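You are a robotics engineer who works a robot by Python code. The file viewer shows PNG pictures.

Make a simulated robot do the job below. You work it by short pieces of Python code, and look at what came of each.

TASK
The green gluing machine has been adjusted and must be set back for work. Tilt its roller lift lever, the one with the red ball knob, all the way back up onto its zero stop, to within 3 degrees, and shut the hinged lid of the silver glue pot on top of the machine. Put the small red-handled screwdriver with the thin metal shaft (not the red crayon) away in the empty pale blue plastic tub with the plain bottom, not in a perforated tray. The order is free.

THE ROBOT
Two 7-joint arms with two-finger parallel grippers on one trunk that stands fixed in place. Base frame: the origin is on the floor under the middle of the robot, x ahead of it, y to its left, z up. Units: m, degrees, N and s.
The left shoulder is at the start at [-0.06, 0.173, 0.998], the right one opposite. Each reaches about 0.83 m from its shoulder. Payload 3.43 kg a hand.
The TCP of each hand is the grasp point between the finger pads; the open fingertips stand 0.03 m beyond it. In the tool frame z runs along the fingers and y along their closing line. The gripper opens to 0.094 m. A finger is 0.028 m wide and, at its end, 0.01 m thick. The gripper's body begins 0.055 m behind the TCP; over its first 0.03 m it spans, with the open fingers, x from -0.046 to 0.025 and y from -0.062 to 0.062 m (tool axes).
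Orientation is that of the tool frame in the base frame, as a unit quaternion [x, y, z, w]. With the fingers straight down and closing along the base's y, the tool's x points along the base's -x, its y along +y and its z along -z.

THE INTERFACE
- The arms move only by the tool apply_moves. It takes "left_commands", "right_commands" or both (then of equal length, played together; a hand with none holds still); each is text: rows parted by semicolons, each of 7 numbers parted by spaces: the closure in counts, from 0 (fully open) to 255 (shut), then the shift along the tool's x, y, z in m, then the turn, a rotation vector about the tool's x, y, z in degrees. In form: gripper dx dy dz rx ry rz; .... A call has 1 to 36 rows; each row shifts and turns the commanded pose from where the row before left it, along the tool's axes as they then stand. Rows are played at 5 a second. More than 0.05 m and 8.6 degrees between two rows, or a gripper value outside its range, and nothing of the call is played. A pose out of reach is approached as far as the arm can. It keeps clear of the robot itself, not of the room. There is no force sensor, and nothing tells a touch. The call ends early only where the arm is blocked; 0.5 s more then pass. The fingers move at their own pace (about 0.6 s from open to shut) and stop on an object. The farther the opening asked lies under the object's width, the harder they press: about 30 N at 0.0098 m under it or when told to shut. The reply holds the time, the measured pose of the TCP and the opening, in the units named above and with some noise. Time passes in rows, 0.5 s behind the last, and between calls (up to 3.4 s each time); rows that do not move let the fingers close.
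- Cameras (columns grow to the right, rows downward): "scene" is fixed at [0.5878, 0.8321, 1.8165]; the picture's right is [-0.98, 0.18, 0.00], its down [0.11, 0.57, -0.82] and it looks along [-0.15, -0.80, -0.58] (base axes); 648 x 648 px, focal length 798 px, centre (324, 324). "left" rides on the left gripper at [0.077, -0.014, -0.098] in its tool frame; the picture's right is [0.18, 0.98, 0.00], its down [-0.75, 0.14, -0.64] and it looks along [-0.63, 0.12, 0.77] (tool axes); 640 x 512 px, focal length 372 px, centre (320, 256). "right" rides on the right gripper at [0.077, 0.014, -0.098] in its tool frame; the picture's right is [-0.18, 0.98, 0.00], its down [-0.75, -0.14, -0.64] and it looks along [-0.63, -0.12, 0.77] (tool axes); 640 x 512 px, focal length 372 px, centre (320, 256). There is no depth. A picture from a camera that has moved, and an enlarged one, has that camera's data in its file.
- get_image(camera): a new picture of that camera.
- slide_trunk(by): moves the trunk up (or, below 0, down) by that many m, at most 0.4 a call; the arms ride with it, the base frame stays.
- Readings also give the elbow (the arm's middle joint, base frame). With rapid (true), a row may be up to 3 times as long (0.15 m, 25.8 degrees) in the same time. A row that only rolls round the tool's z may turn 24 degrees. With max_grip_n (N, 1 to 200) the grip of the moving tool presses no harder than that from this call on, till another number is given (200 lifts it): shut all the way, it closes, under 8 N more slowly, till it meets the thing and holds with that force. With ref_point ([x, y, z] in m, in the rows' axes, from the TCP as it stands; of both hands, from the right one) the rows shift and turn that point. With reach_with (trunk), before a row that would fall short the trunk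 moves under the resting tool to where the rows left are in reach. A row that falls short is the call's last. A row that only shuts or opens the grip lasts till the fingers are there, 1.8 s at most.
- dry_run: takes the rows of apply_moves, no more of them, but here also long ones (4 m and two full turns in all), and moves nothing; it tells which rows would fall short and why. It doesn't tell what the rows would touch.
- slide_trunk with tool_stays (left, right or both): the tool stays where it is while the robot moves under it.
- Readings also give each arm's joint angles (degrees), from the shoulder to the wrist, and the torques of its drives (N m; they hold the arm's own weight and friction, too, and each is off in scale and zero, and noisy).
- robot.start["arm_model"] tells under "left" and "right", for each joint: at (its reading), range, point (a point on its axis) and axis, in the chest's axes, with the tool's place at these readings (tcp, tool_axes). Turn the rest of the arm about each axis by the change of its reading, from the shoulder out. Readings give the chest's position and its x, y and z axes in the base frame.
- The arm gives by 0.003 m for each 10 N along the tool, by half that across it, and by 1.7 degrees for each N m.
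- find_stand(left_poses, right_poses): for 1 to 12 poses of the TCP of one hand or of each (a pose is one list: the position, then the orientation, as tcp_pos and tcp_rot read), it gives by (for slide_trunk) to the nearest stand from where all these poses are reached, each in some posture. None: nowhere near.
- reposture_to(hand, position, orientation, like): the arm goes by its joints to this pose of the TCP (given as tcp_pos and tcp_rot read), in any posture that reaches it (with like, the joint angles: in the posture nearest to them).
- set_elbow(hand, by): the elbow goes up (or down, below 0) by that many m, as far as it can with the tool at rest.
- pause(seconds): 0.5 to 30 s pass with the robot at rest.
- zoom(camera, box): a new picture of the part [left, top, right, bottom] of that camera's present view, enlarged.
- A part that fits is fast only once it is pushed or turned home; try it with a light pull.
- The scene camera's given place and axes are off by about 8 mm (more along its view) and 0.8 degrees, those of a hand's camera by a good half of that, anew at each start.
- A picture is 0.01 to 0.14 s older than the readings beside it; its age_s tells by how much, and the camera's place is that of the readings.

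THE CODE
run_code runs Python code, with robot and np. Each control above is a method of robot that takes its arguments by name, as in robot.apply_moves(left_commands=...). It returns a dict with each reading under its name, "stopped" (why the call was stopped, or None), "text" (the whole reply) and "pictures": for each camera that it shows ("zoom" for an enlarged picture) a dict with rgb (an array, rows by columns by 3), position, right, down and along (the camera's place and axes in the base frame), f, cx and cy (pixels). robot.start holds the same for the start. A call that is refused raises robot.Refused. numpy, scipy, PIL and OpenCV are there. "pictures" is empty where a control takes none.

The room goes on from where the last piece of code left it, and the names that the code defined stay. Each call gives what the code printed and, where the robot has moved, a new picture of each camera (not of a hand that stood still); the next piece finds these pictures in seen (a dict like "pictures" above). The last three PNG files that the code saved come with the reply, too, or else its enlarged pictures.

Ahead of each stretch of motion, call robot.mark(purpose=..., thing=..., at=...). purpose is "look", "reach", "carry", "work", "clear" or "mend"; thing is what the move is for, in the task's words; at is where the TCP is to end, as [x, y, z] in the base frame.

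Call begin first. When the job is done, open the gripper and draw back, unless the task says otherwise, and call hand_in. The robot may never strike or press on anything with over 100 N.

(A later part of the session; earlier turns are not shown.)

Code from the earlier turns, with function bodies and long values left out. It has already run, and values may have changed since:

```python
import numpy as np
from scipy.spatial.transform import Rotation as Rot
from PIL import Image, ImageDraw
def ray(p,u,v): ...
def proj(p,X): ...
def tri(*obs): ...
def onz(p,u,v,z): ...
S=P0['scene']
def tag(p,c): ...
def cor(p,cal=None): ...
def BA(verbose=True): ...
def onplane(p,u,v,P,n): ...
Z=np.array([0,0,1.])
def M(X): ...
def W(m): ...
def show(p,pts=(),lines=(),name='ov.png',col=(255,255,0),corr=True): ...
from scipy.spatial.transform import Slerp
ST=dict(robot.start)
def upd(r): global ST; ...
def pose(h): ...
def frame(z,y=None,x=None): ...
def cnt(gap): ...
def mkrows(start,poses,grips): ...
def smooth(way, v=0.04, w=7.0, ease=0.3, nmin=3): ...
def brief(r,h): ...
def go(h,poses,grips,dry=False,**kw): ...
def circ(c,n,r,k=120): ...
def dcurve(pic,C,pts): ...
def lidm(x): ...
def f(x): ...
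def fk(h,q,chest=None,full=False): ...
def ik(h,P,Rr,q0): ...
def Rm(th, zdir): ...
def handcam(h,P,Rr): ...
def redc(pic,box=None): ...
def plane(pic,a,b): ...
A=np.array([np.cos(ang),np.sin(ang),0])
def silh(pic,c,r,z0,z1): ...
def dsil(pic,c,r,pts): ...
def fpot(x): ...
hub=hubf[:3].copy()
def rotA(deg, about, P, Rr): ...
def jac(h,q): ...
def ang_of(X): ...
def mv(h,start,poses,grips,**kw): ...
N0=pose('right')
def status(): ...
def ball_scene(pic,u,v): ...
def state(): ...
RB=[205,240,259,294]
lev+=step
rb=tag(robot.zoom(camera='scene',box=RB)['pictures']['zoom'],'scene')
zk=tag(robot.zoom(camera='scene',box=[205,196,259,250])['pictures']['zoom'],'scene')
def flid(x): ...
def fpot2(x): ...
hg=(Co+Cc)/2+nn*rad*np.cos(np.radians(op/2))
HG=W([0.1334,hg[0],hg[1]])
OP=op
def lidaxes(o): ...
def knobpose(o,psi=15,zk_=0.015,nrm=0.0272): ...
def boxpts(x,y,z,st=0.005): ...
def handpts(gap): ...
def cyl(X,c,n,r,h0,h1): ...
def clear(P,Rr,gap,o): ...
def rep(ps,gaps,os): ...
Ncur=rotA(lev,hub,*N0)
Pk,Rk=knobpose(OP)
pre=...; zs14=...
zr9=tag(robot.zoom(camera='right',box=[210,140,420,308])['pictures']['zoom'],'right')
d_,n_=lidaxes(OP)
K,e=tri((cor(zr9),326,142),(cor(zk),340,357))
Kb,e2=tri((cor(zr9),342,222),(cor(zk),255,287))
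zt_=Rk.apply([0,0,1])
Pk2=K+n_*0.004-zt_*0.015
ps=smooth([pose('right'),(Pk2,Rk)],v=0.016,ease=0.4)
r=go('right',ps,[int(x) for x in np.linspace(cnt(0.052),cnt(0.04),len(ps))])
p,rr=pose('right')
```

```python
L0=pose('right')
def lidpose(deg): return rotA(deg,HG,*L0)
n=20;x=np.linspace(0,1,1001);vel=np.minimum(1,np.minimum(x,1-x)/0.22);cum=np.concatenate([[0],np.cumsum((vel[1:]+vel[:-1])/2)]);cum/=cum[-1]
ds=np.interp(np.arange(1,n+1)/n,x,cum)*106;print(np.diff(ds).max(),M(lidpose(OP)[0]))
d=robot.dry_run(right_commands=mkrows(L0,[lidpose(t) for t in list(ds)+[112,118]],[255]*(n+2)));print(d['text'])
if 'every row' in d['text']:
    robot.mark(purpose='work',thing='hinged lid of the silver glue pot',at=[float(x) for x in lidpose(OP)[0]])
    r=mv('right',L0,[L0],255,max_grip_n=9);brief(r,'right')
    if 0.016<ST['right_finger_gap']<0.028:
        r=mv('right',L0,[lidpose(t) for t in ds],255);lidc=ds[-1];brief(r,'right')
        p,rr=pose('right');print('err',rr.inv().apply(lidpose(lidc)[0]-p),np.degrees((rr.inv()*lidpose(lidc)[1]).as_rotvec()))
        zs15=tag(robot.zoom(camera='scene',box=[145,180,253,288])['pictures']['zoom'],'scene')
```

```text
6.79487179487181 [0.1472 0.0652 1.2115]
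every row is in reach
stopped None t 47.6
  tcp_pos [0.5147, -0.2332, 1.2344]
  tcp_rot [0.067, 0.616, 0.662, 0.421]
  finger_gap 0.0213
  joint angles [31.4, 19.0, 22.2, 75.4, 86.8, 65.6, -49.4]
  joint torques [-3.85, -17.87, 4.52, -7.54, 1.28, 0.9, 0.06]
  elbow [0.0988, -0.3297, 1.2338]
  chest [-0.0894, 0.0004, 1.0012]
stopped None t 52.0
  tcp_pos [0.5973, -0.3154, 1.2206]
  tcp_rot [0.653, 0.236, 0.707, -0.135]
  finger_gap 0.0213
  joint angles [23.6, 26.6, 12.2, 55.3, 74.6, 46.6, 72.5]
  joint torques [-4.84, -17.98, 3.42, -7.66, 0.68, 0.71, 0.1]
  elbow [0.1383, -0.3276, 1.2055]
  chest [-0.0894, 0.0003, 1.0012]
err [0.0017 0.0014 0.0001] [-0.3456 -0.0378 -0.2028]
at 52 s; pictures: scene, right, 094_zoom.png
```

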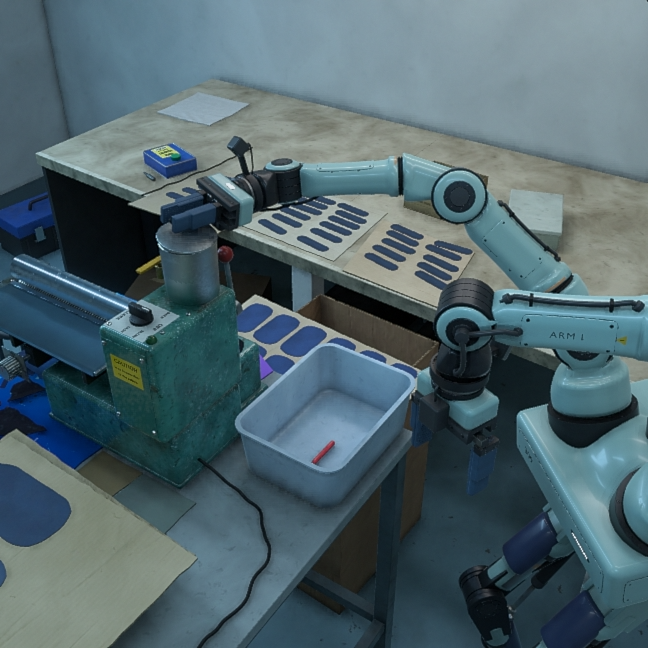

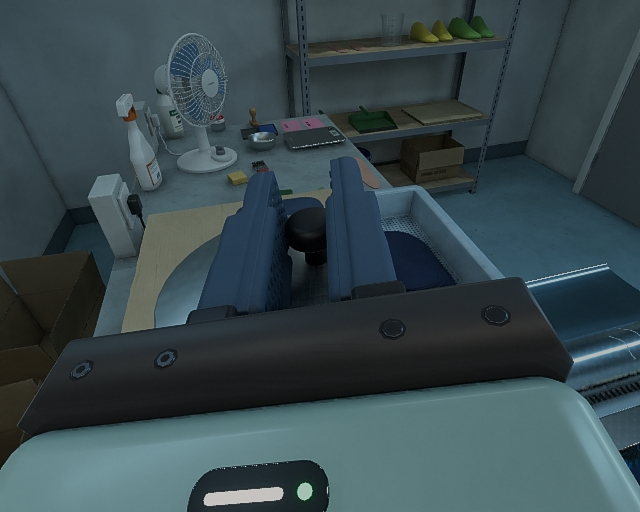

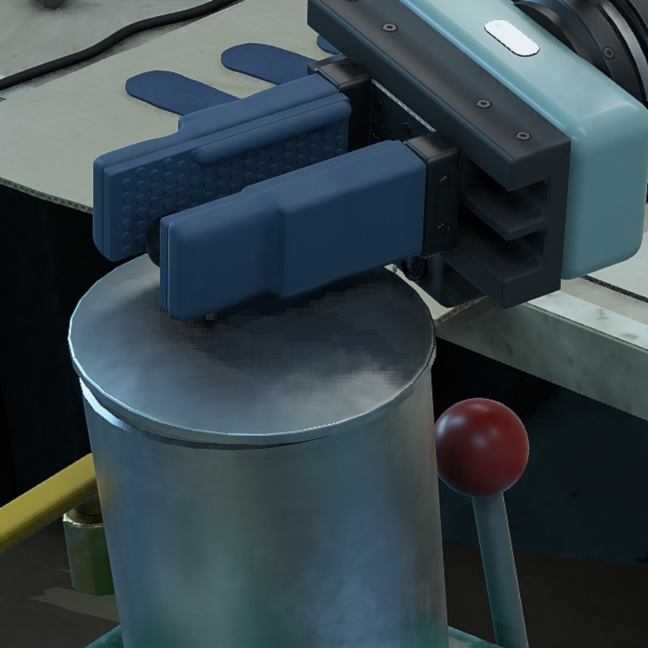

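```python
r=mv('right',lidpose(lidc),[lidpose(t) for t in (109,112.5,115,116.3)],255);lidc=116.3;brief(r,'right')
p,rr=pose('right');print('err',rr.inv().apply(lidpose(lidc)[0]-p),np.degrees((rr.inv()*lidpose(lidc)[1]).as_rotvec()))
zs16=tag(robot.zoom(camera='scene',box=[150,205,230,285])['pictures']['zoom'],'scene')
```

```text
stopped None t 53.2
  tcp_pos [0.6018, -0.3199, 1.213]
  tcp_rot [0.685, 0.183, 0.679, -0.189]
  finger_gap 0.0214
  joint angles [22.4, 27.6, 9.9, 53.1, 71.6, 47.4, 85.6]
  joint torques [-2.44, -14.55, 1.05, -5.86, -0.21, 0.18, 0.03]
  elbow [0.1425, -0.3258, 1.2031]
  chest [-0.0898, 0.0008, 1.0012]
err [-0.0025  0.0004 -0.0002] [-0.3132 -0.22    0.1119]
at 53 s; pictures: scene, right, 097_zoom.png
```

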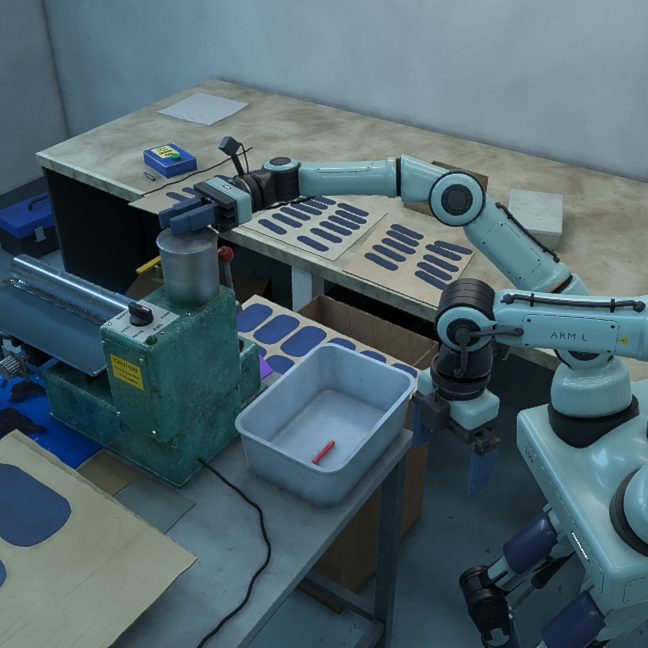

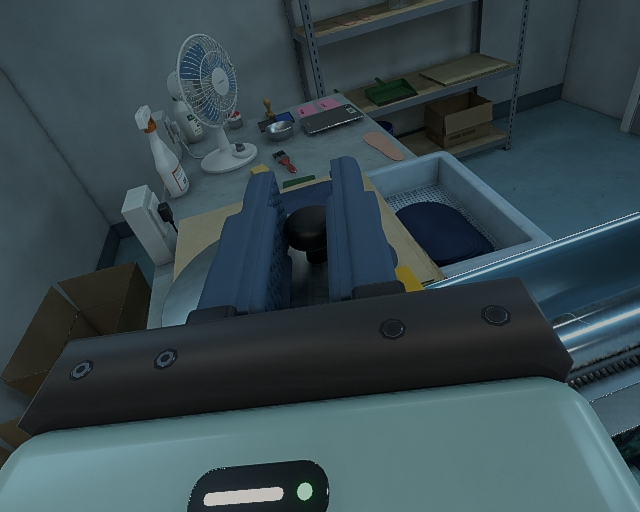

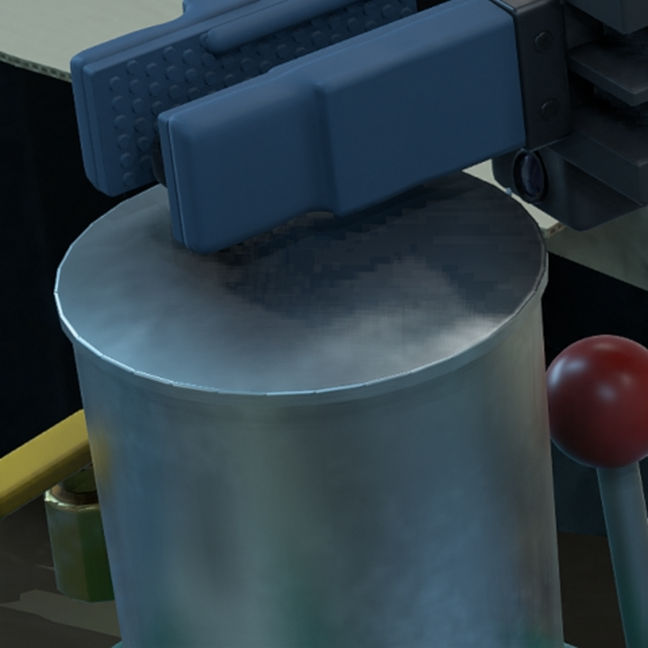

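```python
p,rr=pose('right');zt_=rr.apply([0,0,1])
end=p-zt_*0.19+Z*0.03
robot.mark(purpose='clear',thing='hinged lid of the silver glue pot',at=[float(x) for x in end])
r=go('right',[(p+Z*0.001,rr),(p+Z*0.002,rr)],cnt(0.05))
if ST['right_finger_gap']>0.035:
    p,rr=pose('right')
    ps=smooth([(p,rr),(p-zt_*0.05+Z*0.018,rr),(end,rr)],v=0.04,ease=0.35)
    r=go('right',ps,[int(x) for x in np.linspace(cnt(0.055),0,len(ps))])
    zs17=tag(robot.zoom(camera='scene',box=[145,200,253,308])['pictures']['zoom'],'scene')
    zr10=tag(robot.zoom(camera='right',box=[180,100,460,324])['pictures']['zoom'],'right')
```

```text
stopped None t 54.0
  tcp_pos [0.5998, -0.3198, 1.2113]
  tcp_rot [0.686, 0.183, 0.678, -0.189]
  finger_gap 0.0504
  joint angles [22.4, 27.6, 9.8, 53.2, 71.4, 47.4, 85.7]
  joint torques [-4.4, -18.8, 2.82, -8.34, 0.8, 0.05, 0.05]
  elbow [0.1425, -0.3258, 1.2031]
  chest [-0.0898, 0.0005, 1.0011]
stopped None t 56.0
  tcp_pos [0.4398, -0.4155, 1.2449]
  tcp_rot [0.685, 0.183, 0.679, -0.19]
  finger_gap 0.0937
  joint angles [42.5, 6.4, 4.7, 75.3, 82.6, 70.0, 79.5]
  joint torques [-1.4, -14.33, 1.77, -8.19, 1.12, 0.28, 0.03]
  elbow [0.0336, -0.3256, 1.2669]
  chest [-0.0899, 0.0005, 1.0012]
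at 56 s; pictures: scene, right, 101_zoom.png, 102_zoom.png
```

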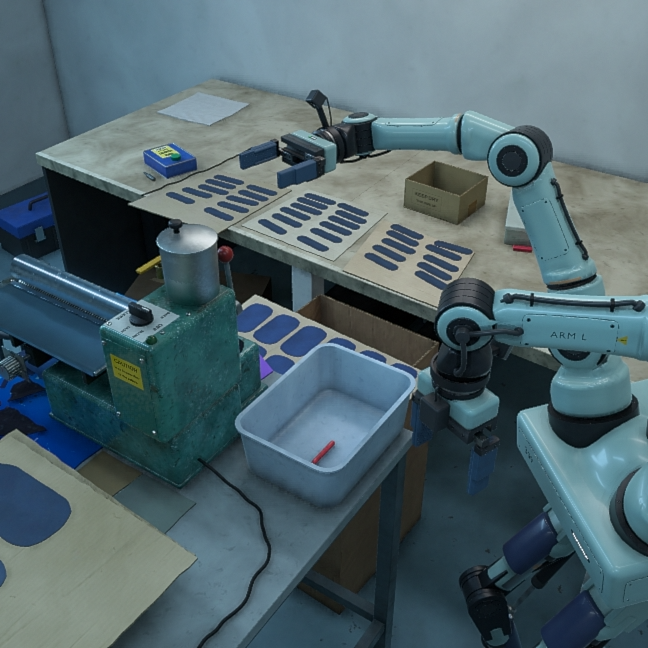

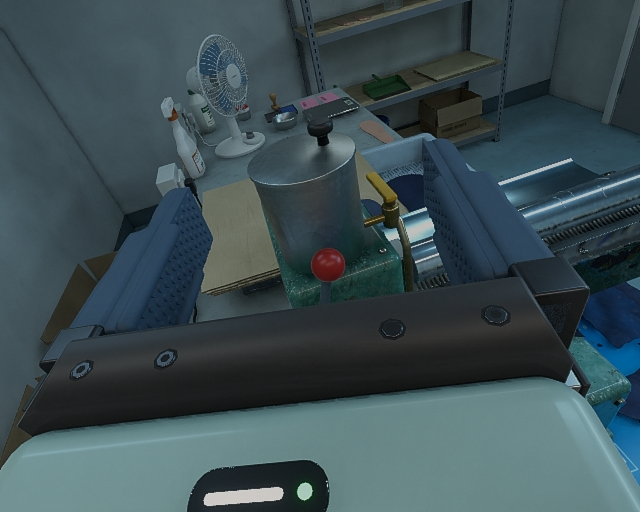

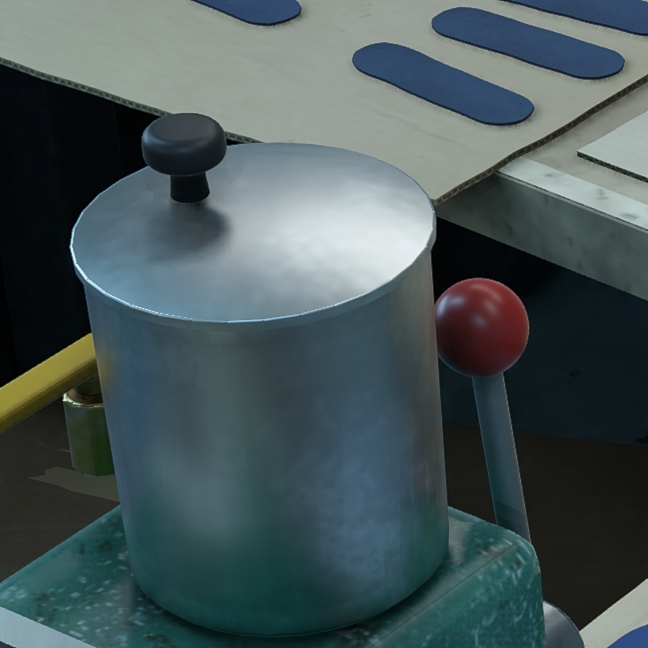

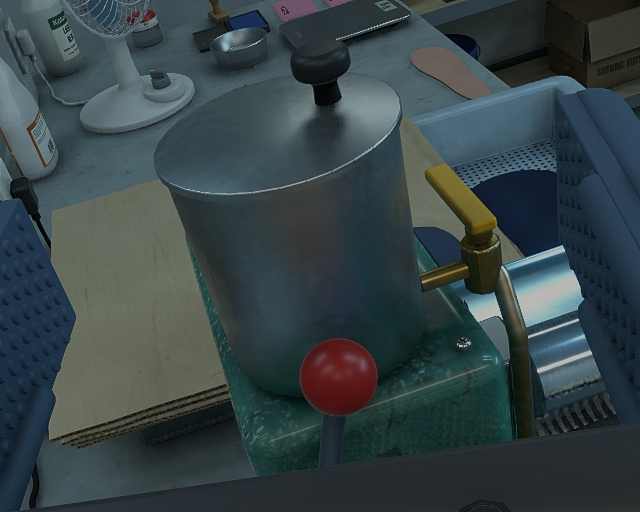

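```python
bb=redc(zs17);print('lever now',ball_scene(zs17,481,327),bb)
Kc,e=tri((cor(zs17),184,143),(cor(zr10),320,60));v=M(Kc)[1:]-hg
print('lid angle',np.degrees(np.arctan2(v[1],v[0])-np.arctan2(0.0219,0.07245)),e)
fin=robot.get_image(camera='scene')['pictures']['scene']
df=np.abs(fin['rgb'].astype(int)-S['rgb'].astype(int)).max(2)
Image.fromarray(np.clip(df*4,0,255).astype(np.uint8)).save('diff.png')
zf=robot.zoom(camera='scene',box=[90,200,420,530])['pictures']['zoom'];Image.fromarray(zf['rgb']).save('fin.png')
```

```text
lever now (np.float64(-13.073212704794665), np.float64(0.09693419364411152), np.float64(0.2091815029717542)) (482.33447265625, 324.2742004394531, 90.03581237792969, 96.77235412597656)
lid angle 1.4437703264832975 [0.0006, 0.0006]
at 56 s; pictures: diff.png, fin.png
```

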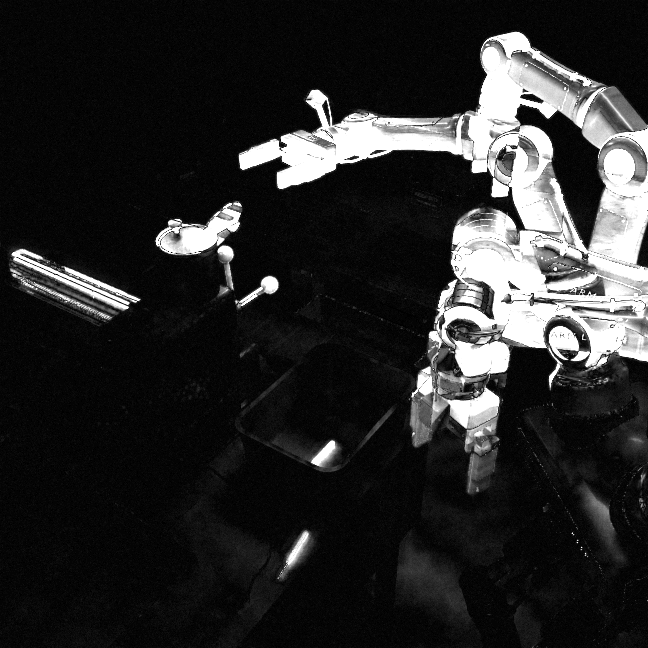

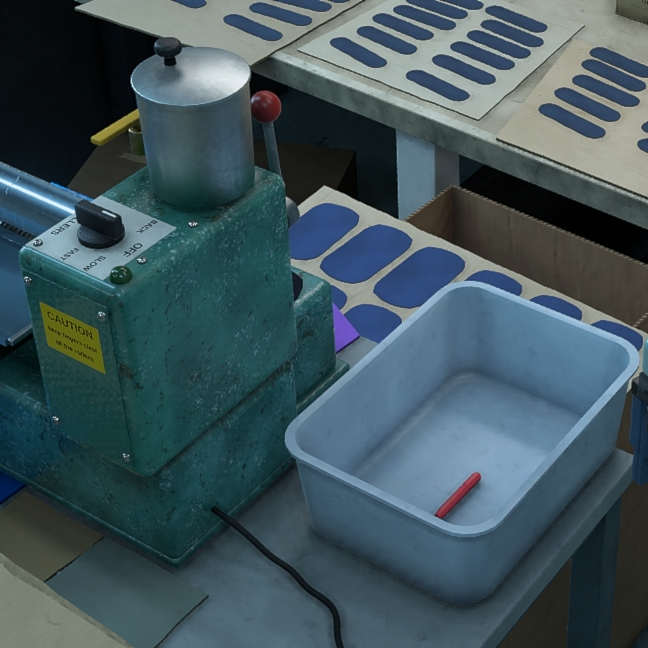

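```python
n1=robot.zoom(camera='scene',box=[150,205,230,285])['pictures']['zoom'];n2=robot.zoom(camera='scene',box=RB)['pictures']['zoom']
import cv2
def shift(a,b,box):
    x0,y0,x1,y1=box;g=lambda im:cv2.Laplacian(cv2.GaussianBlur(cv2.cvtColor(im,cv2.COLOR_RGB2GRAY).astype(np.float32),(0,0),2),cv2.CV_32F)
    res=cv2.matchTemplate(g(b)[y0-20:y1+20,x0-20:x1+20],g(a)[y0:y1,x0:x1],cv2.TM_CCOEFF_NORMED);_,m,_,l=cv2.minMaxLoc(res);return l[0]-20,l[1]-20,round(m,2)
print('lid edge shift px',shift(zs16['rgb'],n1['rgb'],(40,270,240,410)),'ball shift px',shift(rb['rgb'],n2['rgb'],(155,105,225,260)))
Image.fromarray(np.vstack([np.hstack([zs16['rgb'],n1['rgb']]),np.hstack([rb['rgb'],n2['rgb']])])).save('cmp.png')
```

```text
lid edge shift px (0, 0, 1.0) ball shift px (0, 0, 0.87)
at 56 s; pictures: cmp.png
```

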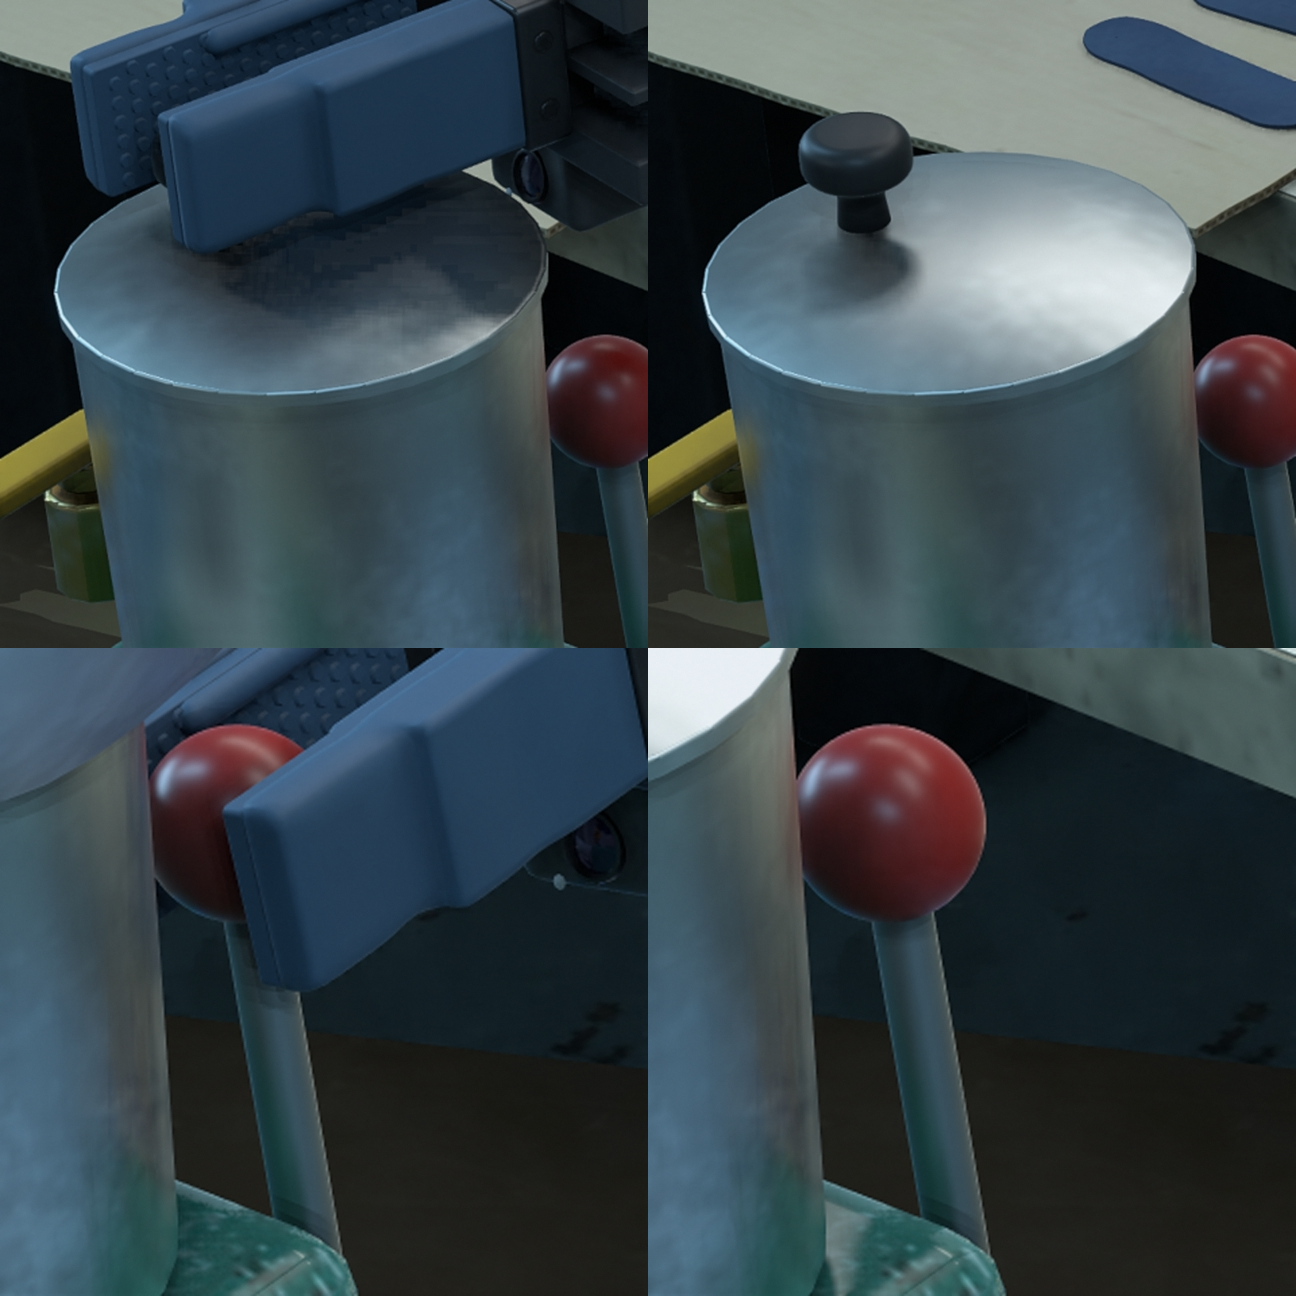

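Request:
hand_in()

```text
Handed in.
```

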